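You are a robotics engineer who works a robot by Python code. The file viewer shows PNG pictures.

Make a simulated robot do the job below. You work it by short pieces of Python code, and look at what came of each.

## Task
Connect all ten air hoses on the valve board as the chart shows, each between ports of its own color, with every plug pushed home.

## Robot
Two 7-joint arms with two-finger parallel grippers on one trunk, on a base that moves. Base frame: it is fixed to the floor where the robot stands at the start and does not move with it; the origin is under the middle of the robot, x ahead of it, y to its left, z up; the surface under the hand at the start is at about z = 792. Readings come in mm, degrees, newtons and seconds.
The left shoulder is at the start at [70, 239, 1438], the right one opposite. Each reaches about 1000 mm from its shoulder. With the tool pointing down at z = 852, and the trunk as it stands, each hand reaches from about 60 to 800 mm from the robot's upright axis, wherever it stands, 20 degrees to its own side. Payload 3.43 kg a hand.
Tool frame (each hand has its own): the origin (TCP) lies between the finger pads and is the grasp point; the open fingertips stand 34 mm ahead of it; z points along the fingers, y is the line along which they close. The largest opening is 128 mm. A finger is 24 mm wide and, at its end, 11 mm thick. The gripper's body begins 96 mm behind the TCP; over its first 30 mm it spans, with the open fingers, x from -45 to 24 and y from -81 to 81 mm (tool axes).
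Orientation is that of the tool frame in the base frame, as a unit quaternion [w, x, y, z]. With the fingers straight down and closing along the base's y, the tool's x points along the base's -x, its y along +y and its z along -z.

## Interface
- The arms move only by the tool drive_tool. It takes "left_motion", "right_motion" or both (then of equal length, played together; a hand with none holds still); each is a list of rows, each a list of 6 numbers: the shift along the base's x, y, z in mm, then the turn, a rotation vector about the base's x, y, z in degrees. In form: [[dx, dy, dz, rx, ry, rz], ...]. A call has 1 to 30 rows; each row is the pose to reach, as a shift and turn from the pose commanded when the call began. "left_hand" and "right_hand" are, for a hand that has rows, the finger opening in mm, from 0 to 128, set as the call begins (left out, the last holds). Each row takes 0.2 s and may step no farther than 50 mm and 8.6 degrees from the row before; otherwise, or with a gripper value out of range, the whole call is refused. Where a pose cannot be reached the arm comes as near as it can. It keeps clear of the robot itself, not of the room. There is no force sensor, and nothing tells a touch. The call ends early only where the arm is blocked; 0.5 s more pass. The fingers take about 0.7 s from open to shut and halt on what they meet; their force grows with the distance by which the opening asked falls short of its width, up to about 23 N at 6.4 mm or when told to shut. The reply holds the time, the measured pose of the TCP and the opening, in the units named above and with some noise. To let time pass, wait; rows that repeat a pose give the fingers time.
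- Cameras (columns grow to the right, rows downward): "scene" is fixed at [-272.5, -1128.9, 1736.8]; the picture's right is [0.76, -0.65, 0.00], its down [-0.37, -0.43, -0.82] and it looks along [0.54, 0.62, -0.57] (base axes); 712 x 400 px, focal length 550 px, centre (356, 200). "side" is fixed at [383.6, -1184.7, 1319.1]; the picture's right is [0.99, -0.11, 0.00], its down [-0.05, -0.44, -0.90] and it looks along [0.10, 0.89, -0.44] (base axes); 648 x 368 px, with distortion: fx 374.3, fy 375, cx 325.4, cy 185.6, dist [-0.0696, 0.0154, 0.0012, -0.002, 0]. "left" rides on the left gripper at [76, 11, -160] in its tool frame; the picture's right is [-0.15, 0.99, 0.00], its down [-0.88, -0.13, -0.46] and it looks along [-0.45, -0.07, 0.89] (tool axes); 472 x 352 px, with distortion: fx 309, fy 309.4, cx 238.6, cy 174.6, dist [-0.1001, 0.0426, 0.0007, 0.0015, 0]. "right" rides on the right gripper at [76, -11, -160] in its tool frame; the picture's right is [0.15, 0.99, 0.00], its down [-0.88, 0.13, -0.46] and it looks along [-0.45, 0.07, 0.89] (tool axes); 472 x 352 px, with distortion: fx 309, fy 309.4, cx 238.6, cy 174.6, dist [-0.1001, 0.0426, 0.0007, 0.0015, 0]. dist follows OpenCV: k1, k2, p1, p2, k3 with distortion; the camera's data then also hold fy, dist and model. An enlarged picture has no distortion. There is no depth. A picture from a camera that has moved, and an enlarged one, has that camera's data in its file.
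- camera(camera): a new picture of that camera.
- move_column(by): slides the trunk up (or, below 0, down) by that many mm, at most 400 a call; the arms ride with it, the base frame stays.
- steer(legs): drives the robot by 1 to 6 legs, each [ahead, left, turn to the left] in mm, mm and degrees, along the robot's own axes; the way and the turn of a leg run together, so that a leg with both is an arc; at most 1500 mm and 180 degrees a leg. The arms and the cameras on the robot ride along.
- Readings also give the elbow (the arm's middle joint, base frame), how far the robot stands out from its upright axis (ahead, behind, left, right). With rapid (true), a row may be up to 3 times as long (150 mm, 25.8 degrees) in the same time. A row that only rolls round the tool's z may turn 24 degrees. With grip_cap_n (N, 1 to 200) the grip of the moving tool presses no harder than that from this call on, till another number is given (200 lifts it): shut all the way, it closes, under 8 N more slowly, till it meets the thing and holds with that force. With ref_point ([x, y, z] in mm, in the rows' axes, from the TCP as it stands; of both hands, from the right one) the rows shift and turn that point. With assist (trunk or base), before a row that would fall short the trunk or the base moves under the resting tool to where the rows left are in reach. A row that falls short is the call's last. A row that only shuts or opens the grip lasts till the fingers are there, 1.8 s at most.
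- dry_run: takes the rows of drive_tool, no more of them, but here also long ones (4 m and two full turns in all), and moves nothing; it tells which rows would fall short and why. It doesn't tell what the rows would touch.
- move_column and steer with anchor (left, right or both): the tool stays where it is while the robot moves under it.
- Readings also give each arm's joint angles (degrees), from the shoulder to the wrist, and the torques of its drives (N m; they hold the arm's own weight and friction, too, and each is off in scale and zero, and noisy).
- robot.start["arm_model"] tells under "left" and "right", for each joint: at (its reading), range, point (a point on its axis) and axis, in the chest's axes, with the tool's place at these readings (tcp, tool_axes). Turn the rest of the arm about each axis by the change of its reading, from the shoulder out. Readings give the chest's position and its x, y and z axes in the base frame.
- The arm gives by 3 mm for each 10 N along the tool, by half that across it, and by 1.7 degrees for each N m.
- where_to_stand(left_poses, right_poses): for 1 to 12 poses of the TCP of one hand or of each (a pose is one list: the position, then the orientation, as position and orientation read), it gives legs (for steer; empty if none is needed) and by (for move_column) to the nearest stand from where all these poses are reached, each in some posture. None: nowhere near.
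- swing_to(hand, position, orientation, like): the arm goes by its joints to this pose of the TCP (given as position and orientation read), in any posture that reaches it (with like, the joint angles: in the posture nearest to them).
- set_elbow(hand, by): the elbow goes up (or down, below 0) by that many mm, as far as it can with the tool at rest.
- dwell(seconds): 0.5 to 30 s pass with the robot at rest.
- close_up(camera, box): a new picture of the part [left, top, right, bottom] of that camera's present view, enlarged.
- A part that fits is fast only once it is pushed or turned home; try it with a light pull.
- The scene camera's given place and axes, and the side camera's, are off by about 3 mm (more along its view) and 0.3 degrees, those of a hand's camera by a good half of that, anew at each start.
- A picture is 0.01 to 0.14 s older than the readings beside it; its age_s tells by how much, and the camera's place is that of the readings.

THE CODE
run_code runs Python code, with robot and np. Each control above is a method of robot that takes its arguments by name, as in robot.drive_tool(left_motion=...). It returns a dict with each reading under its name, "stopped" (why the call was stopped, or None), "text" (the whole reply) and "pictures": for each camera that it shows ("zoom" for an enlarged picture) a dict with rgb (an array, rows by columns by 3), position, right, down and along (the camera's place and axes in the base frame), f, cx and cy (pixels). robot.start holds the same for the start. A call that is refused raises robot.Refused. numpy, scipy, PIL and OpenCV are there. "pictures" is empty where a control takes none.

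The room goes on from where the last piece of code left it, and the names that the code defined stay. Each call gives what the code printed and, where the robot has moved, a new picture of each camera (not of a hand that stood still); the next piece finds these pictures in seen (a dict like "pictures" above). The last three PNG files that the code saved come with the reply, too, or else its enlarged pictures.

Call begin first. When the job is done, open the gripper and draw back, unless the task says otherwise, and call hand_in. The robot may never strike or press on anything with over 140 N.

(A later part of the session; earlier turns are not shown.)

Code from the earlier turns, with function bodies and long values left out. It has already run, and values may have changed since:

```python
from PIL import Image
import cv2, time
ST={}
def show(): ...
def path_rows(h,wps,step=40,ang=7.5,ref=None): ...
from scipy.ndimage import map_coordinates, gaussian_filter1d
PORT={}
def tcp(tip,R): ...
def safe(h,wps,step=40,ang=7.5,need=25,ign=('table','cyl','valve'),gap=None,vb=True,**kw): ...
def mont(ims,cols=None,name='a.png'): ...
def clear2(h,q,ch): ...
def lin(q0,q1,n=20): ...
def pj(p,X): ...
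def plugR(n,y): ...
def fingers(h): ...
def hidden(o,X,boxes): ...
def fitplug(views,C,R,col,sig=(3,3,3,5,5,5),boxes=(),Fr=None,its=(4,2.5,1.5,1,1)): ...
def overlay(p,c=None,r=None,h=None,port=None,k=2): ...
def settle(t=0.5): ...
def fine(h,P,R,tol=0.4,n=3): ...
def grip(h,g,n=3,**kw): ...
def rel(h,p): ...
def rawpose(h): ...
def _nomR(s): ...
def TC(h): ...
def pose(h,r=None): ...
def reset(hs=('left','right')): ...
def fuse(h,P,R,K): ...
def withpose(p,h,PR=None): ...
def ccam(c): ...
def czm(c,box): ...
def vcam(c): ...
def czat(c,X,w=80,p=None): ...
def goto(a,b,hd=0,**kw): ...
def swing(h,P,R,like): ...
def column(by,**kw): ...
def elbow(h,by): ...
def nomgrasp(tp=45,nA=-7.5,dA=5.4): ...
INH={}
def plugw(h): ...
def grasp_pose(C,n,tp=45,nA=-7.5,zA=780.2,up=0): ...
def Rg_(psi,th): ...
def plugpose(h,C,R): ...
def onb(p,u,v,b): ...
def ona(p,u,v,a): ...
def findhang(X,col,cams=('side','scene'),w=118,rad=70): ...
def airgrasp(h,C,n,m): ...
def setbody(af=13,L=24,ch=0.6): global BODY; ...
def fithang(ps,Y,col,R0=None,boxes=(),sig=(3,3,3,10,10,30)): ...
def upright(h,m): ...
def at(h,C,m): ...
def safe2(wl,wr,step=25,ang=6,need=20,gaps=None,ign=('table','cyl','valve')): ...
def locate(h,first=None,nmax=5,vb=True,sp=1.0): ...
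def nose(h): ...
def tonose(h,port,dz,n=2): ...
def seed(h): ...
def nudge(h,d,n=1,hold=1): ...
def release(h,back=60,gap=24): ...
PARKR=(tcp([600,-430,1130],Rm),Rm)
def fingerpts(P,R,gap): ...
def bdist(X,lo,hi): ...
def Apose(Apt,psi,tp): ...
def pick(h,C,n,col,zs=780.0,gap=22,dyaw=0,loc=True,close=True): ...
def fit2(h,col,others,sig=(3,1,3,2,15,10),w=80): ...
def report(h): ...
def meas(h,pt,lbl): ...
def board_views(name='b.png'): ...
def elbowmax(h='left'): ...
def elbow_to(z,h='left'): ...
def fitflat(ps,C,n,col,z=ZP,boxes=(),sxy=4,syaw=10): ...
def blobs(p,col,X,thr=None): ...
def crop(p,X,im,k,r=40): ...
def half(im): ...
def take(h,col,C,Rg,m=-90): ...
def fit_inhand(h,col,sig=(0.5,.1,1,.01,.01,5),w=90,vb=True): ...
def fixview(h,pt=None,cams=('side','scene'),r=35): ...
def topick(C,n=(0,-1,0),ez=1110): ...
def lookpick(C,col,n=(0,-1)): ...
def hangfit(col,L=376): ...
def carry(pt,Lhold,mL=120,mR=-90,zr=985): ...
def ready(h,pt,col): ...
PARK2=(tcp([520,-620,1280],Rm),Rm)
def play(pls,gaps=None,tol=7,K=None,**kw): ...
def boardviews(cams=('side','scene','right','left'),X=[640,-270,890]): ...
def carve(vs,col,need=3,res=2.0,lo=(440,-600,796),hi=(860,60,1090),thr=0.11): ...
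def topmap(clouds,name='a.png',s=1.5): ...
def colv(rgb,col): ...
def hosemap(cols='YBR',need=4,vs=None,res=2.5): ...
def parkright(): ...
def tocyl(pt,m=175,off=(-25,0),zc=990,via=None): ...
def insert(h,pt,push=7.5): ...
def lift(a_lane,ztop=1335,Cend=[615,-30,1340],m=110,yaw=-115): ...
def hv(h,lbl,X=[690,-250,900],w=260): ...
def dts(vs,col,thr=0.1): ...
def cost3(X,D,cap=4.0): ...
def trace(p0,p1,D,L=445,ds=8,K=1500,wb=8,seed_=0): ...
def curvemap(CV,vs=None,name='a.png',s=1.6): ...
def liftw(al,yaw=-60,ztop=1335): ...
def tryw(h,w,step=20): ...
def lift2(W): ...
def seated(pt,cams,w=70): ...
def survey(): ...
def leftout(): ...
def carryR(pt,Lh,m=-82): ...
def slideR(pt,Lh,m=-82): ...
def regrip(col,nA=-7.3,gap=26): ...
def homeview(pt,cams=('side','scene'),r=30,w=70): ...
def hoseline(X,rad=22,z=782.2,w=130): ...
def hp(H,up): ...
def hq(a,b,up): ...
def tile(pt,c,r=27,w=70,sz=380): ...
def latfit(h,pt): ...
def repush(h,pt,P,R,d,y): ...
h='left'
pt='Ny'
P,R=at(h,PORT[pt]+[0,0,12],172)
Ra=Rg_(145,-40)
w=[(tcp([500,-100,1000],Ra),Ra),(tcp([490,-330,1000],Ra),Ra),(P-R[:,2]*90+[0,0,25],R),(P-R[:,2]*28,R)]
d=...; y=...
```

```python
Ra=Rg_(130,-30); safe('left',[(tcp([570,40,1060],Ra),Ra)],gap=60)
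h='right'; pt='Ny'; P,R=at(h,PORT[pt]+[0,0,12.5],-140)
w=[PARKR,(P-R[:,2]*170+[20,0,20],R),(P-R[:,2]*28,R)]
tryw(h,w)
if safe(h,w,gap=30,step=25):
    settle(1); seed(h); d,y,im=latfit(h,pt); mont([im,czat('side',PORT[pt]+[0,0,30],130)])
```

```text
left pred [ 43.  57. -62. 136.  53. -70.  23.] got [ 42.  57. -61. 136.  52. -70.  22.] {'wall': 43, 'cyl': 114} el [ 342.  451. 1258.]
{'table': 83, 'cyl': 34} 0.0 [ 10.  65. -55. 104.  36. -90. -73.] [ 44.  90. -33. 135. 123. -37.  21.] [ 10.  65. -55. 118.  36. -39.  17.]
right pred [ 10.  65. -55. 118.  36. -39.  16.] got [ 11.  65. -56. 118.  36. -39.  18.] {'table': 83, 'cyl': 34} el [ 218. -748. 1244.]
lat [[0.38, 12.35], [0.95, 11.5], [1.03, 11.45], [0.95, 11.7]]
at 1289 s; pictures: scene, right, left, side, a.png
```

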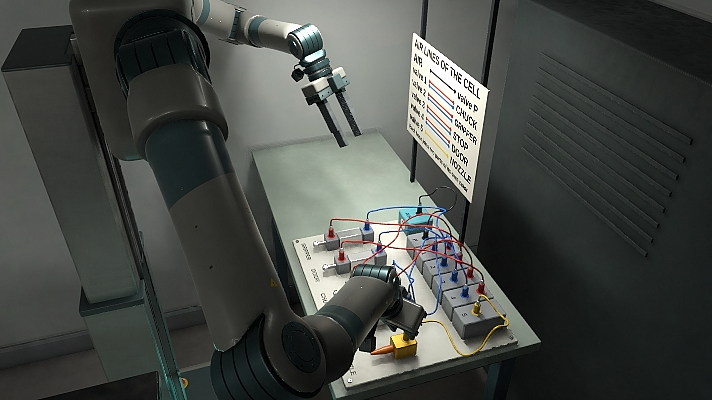

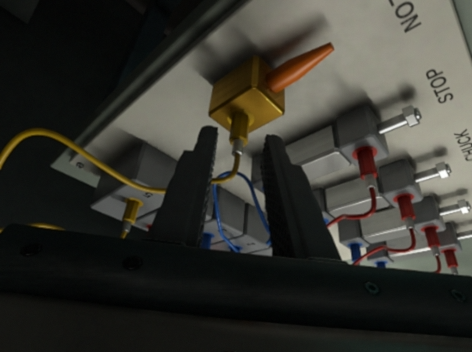

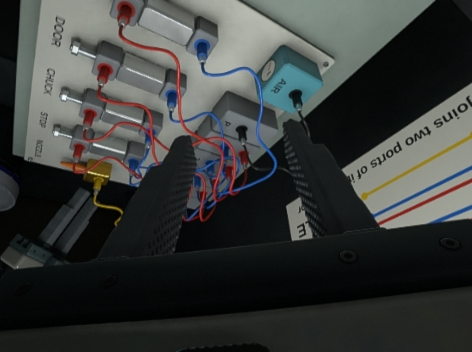

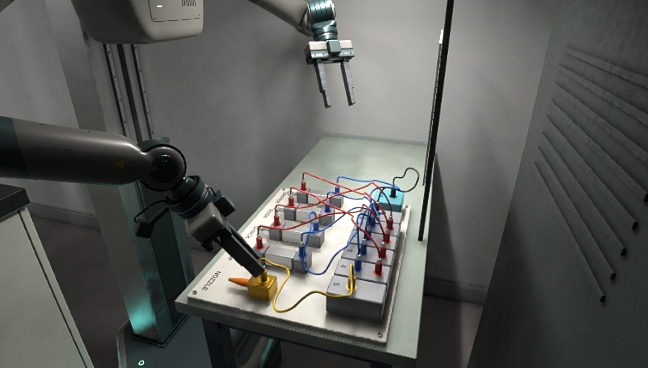

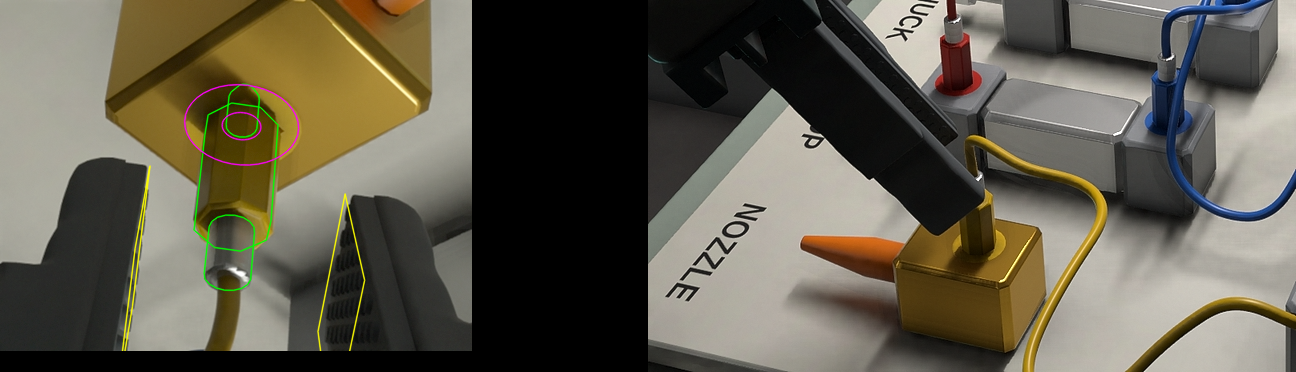

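```python
print(repush('right','Ny',P,R,0.4,y))
```

```text
lat [[1.35, 10.6], [1.35, 10.6], [1.33, 10.65], [1.35, 11.6]]
lateral left over 0.95
gap 12.7
push [-3.3 -1.8 -4.2 -3.9  0.1 -1.1 -0.1]
pull [ 3.   0.6  1.6  1.7 -0.2  0.7 -0.1]
push [-1.5 -1.5 -2.8 -3.4 -0.2 -0.7  0.1]
rest [ 0.9  0.4 -0.3  0.4 -0.3  0.1 -0. ]
True
at 1301 s; pictures: scene, right, side, i.png, b.png
```

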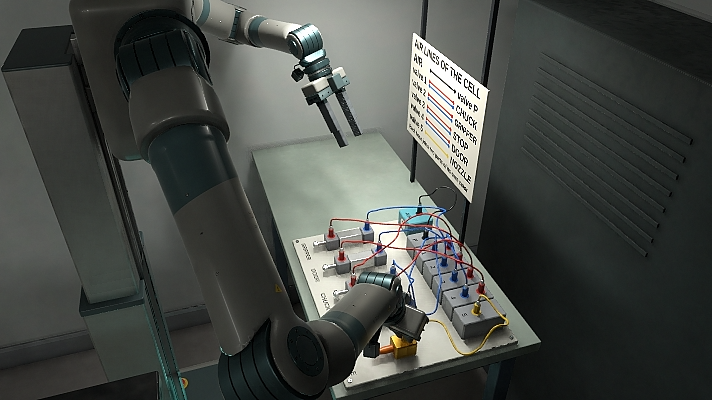

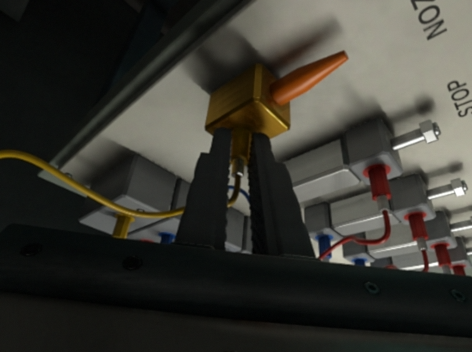

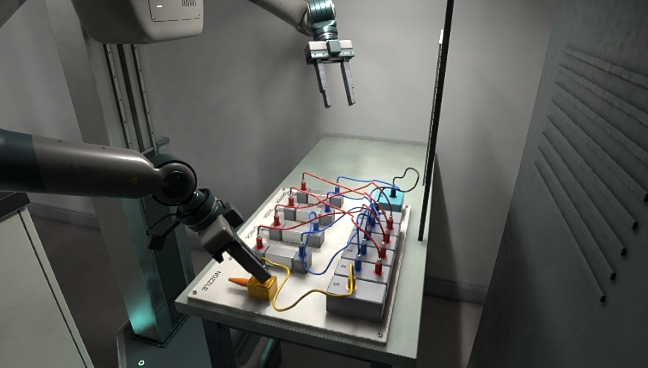

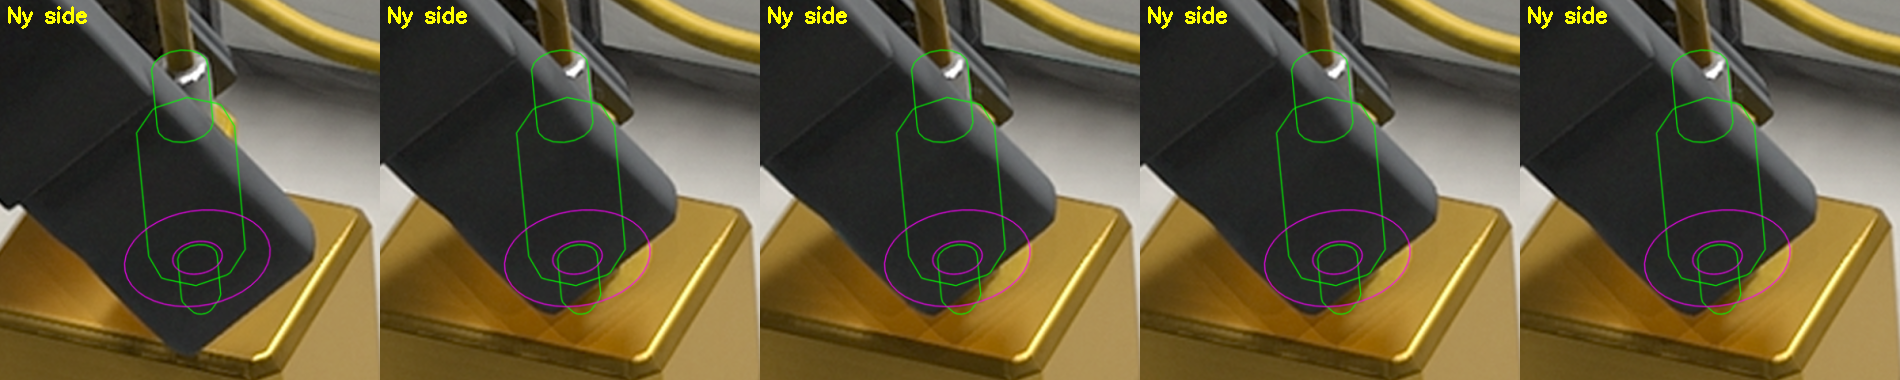

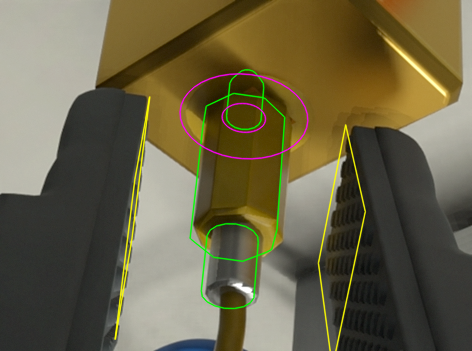

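```python
release('right',150,gap=24); settle(2)
mont([tile(p,'scene') for p in ['Ak','Pk','1b','2b','3b','1r','2r','3r','Gb','Db']],5,name='a.png')
ch=czat('scene',np.array([815,40,1100.]),300); bd=czat('scene',np.array([640,-220,860.]),290)
Image.fromarray(cv2.resize(bd['rgb'],None,fx=2,fy=2,interpolation=cv2.INTER_CUBIC)).save('b.png'); Image.fromarray(cv2.resize(ch['rgb'],None,fx=2,fy=2,interpolation=cv2.INTER_CUBIC)).save('c.png')
```

```text
at 1307 s; pictures: scene, right, side, a.png, b.png, c.png
```

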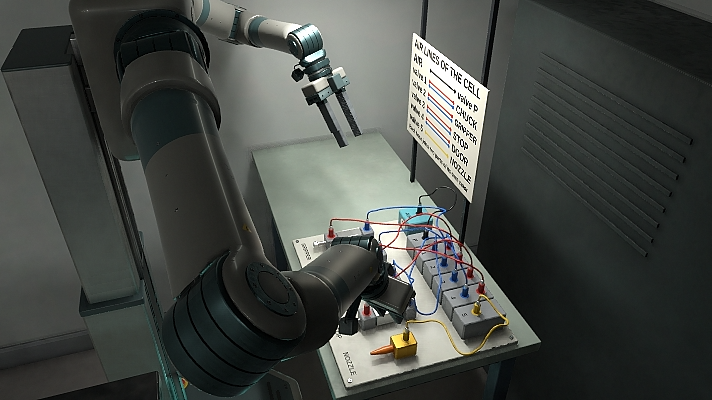

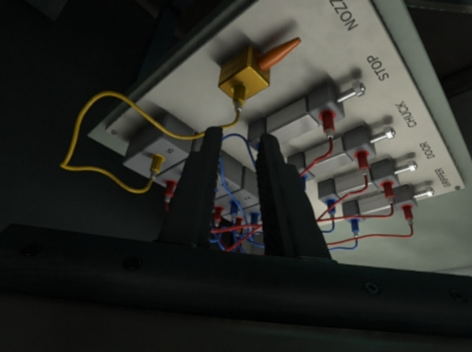

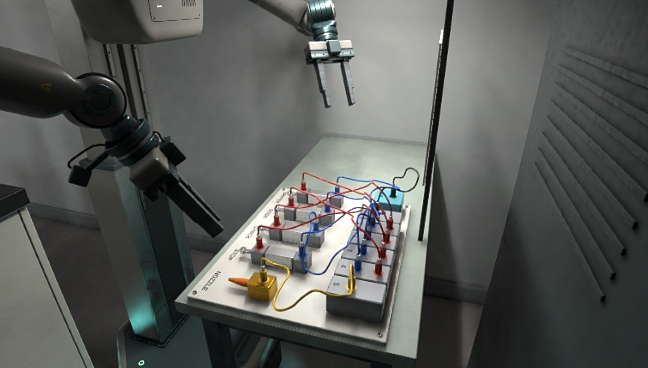

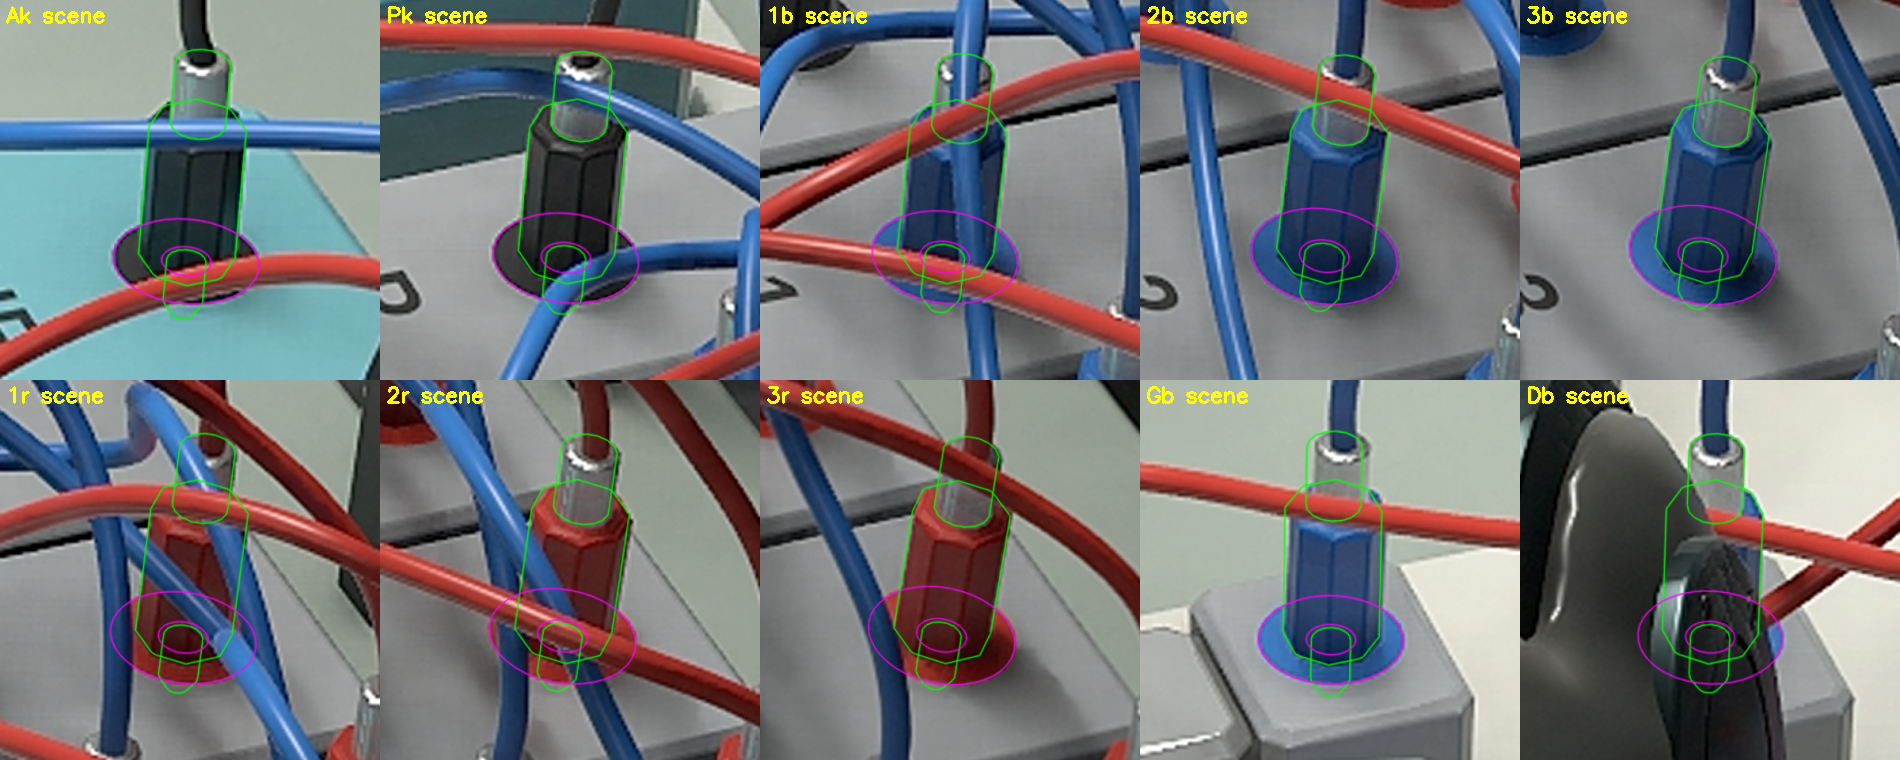

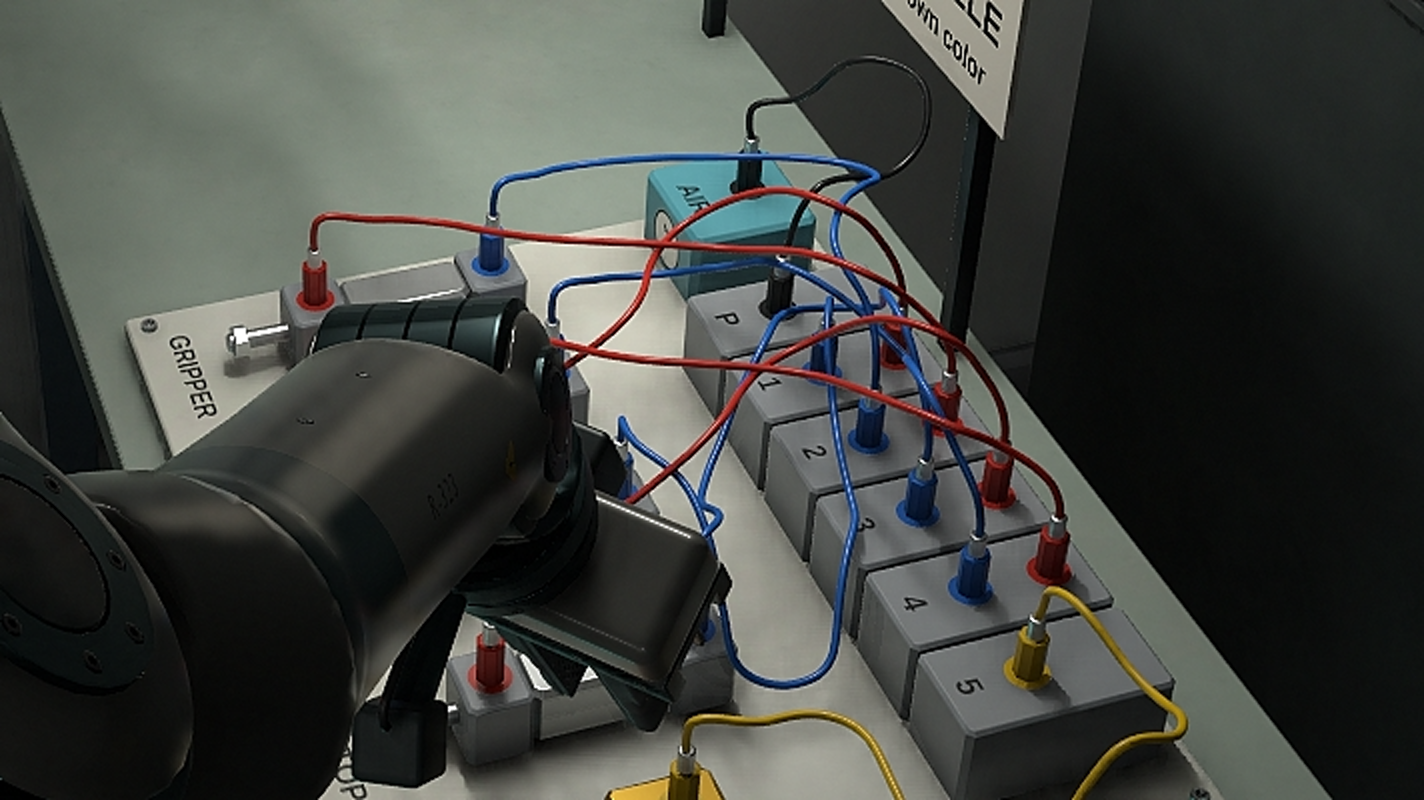

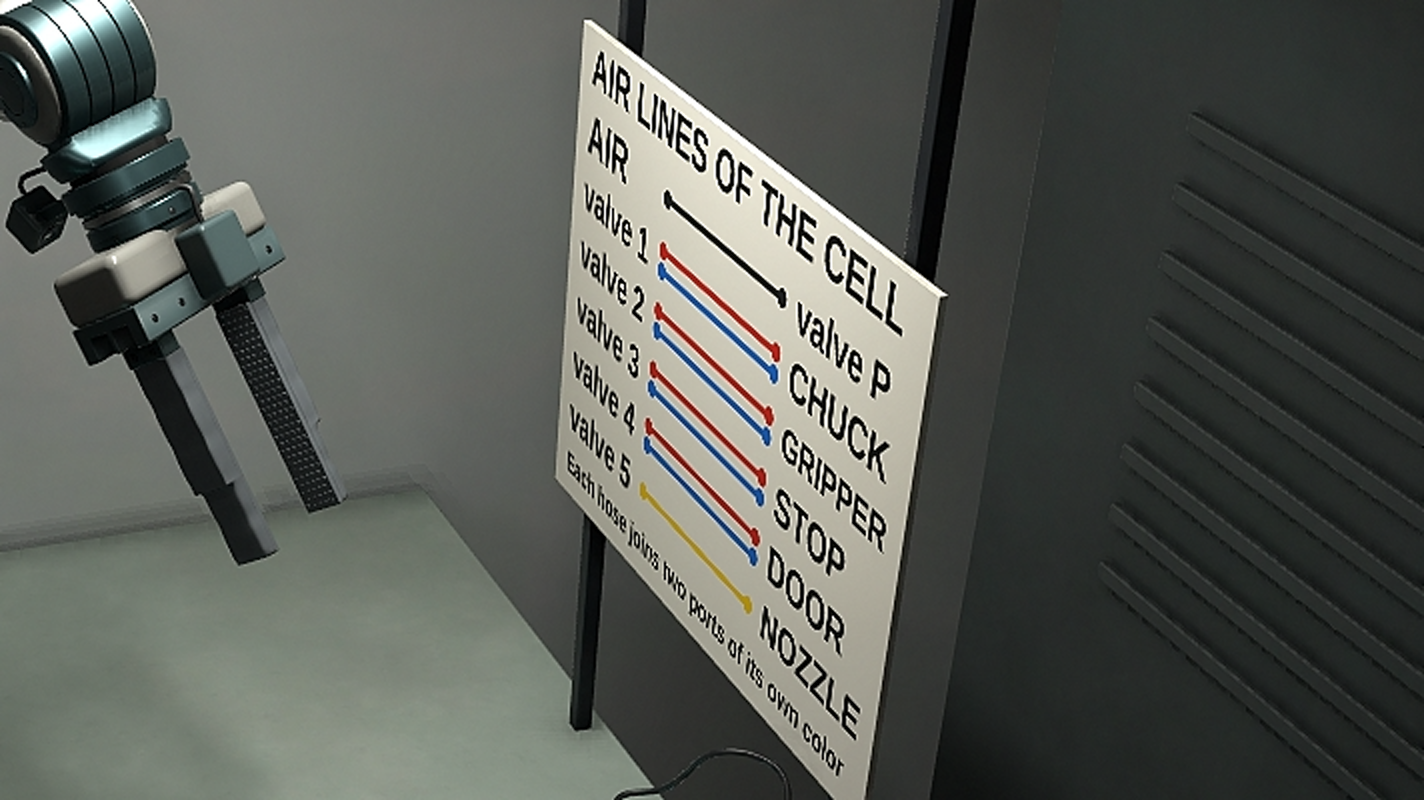

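```python
P,R=pose('right')
safe('right',[(P+[40,-40,120],R),PARK2],gap=80,step=30)
grip('left',80); settle(8); show()
mont([tile(p,'side',sz=300) for p in ['Ny','Gb','5y','4r','3r','2r','1r','4b','3b','2b','Sr','Cr','Dr','Gr','Sb','Cb','Db','Ak']],6,name='a.png')
bd=czat('side',np.array([620,-280,860.]),260); Image.fromarray(cv2.resize(bd['rgb'],None,fx=2,fy=2,interpolation=cv2.INTER_CUBIC)).save('b.png')
```

```text
right pred [ 29.  92. -20. 102. 125. -91. -76.] got [ 30.  92. -21. 102. 125. -91. -76.] {} el [ 185. -800. 1460.]
left tcp [ 559.3   53.7 1087.5] tip [ 570.3   40.6 1058.1] z [ 0.32 -0.38 -0.87] x [-0.55  0.66 -0.5 ] gap 80.0 q [ 42.  57. -61. 136.  53. -70.  22.] el [ 342.  455. 1255.]
right tcp [ 519.8 -638.8 1308.3] tip [ 519.8 -620.7 1279.5] z [ 0.    0.53 -0.85] x [-0.   -0.85 -0.53] gap 80.3 q [ 30.  92. -21. 102. 125. -91. -76.] el [ 182. -798. 1458.]
robot [  87.7 -133.6] -0.1 chest z 1438.9 t 1319.3
at 1319 s; pictures: scene, right, left, side, a.png, b.png
```

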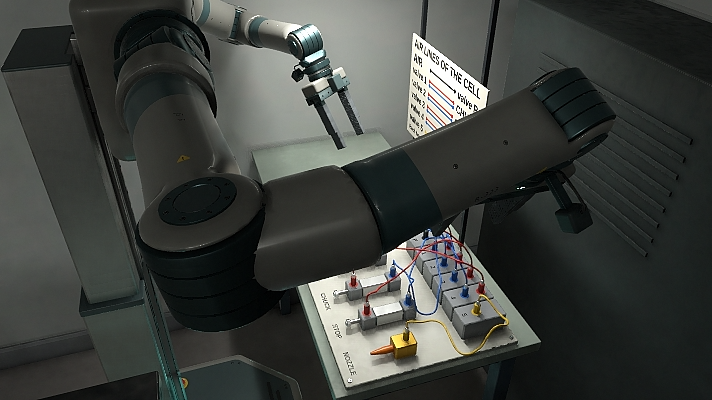

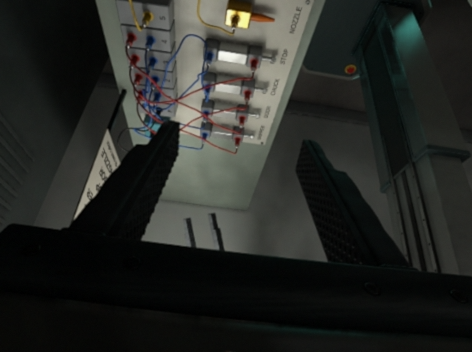

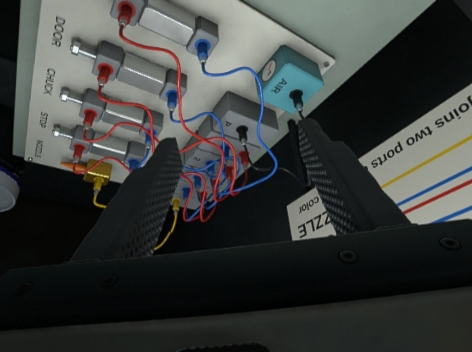

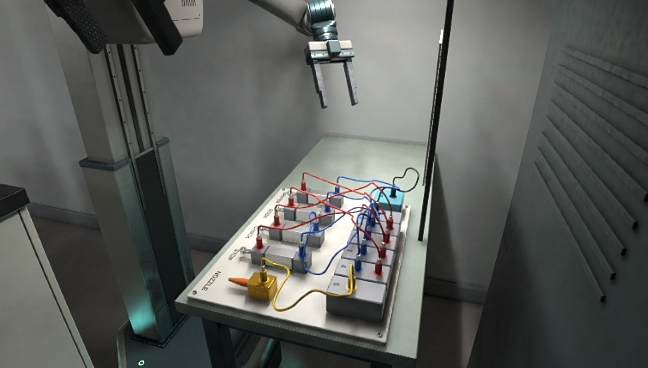

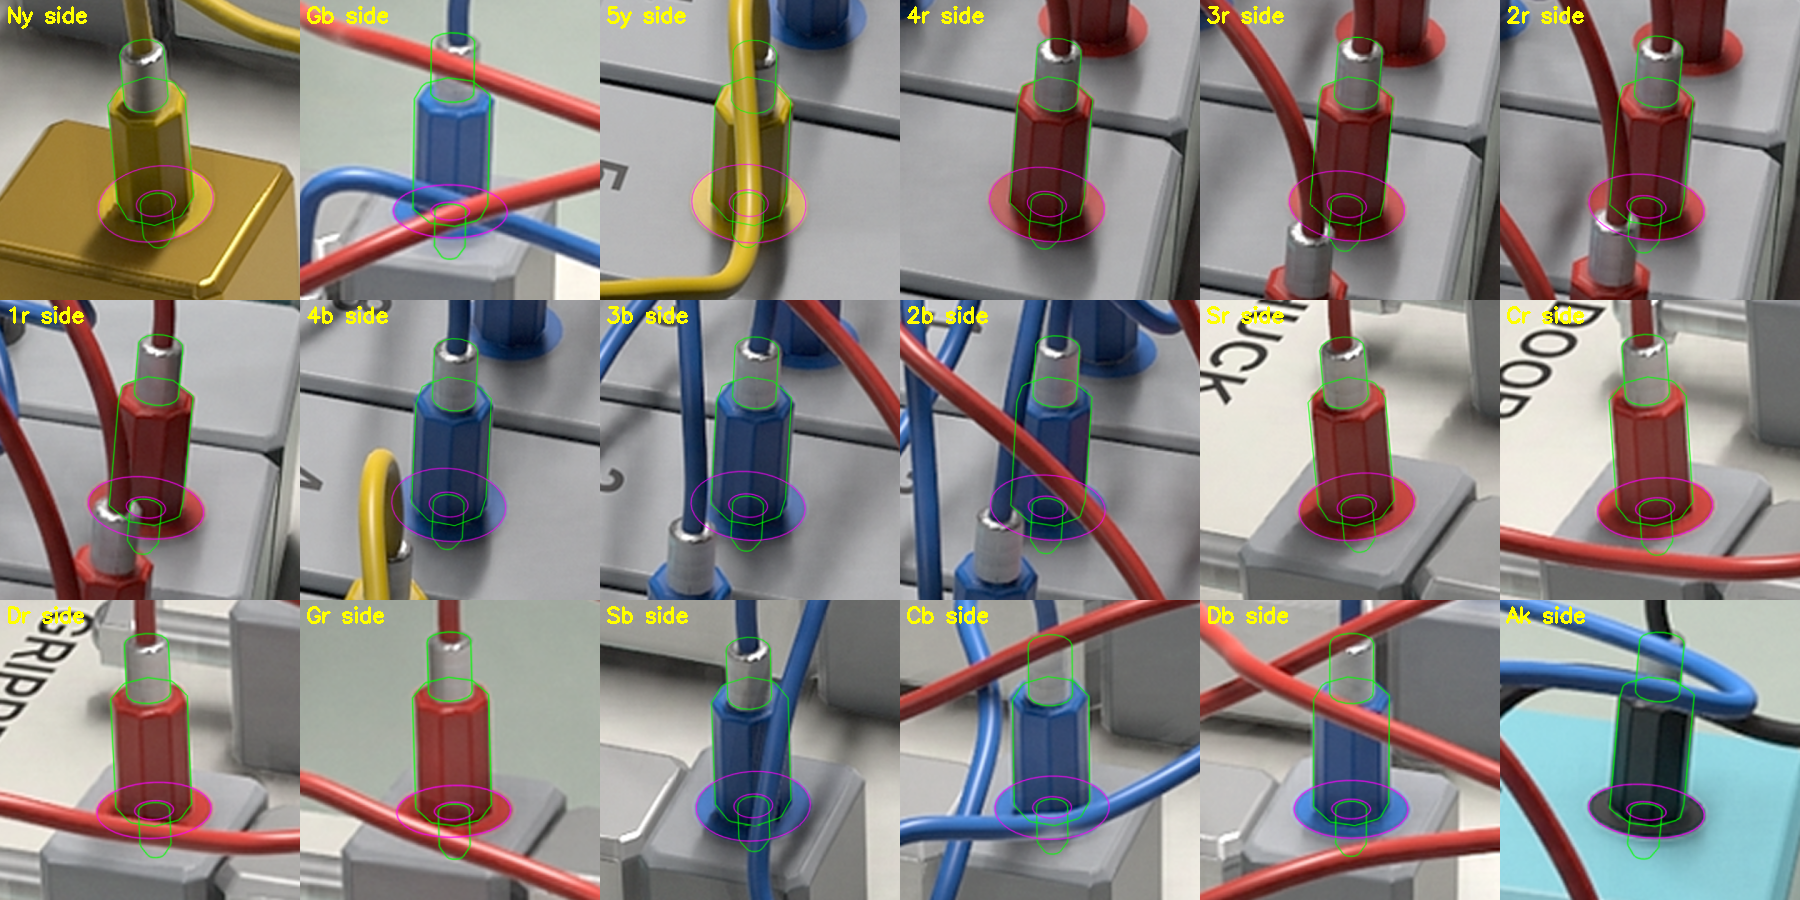

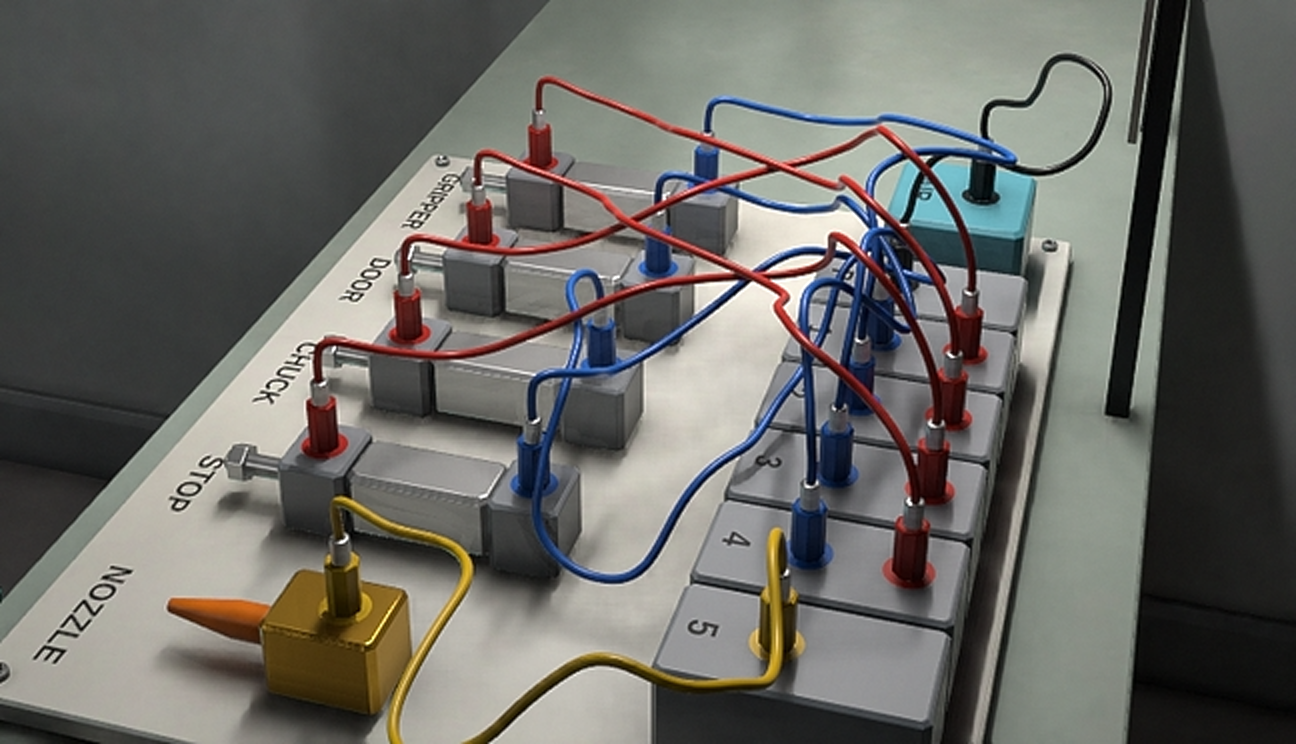

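Request:
hand_in()

```text
Handed in.
```

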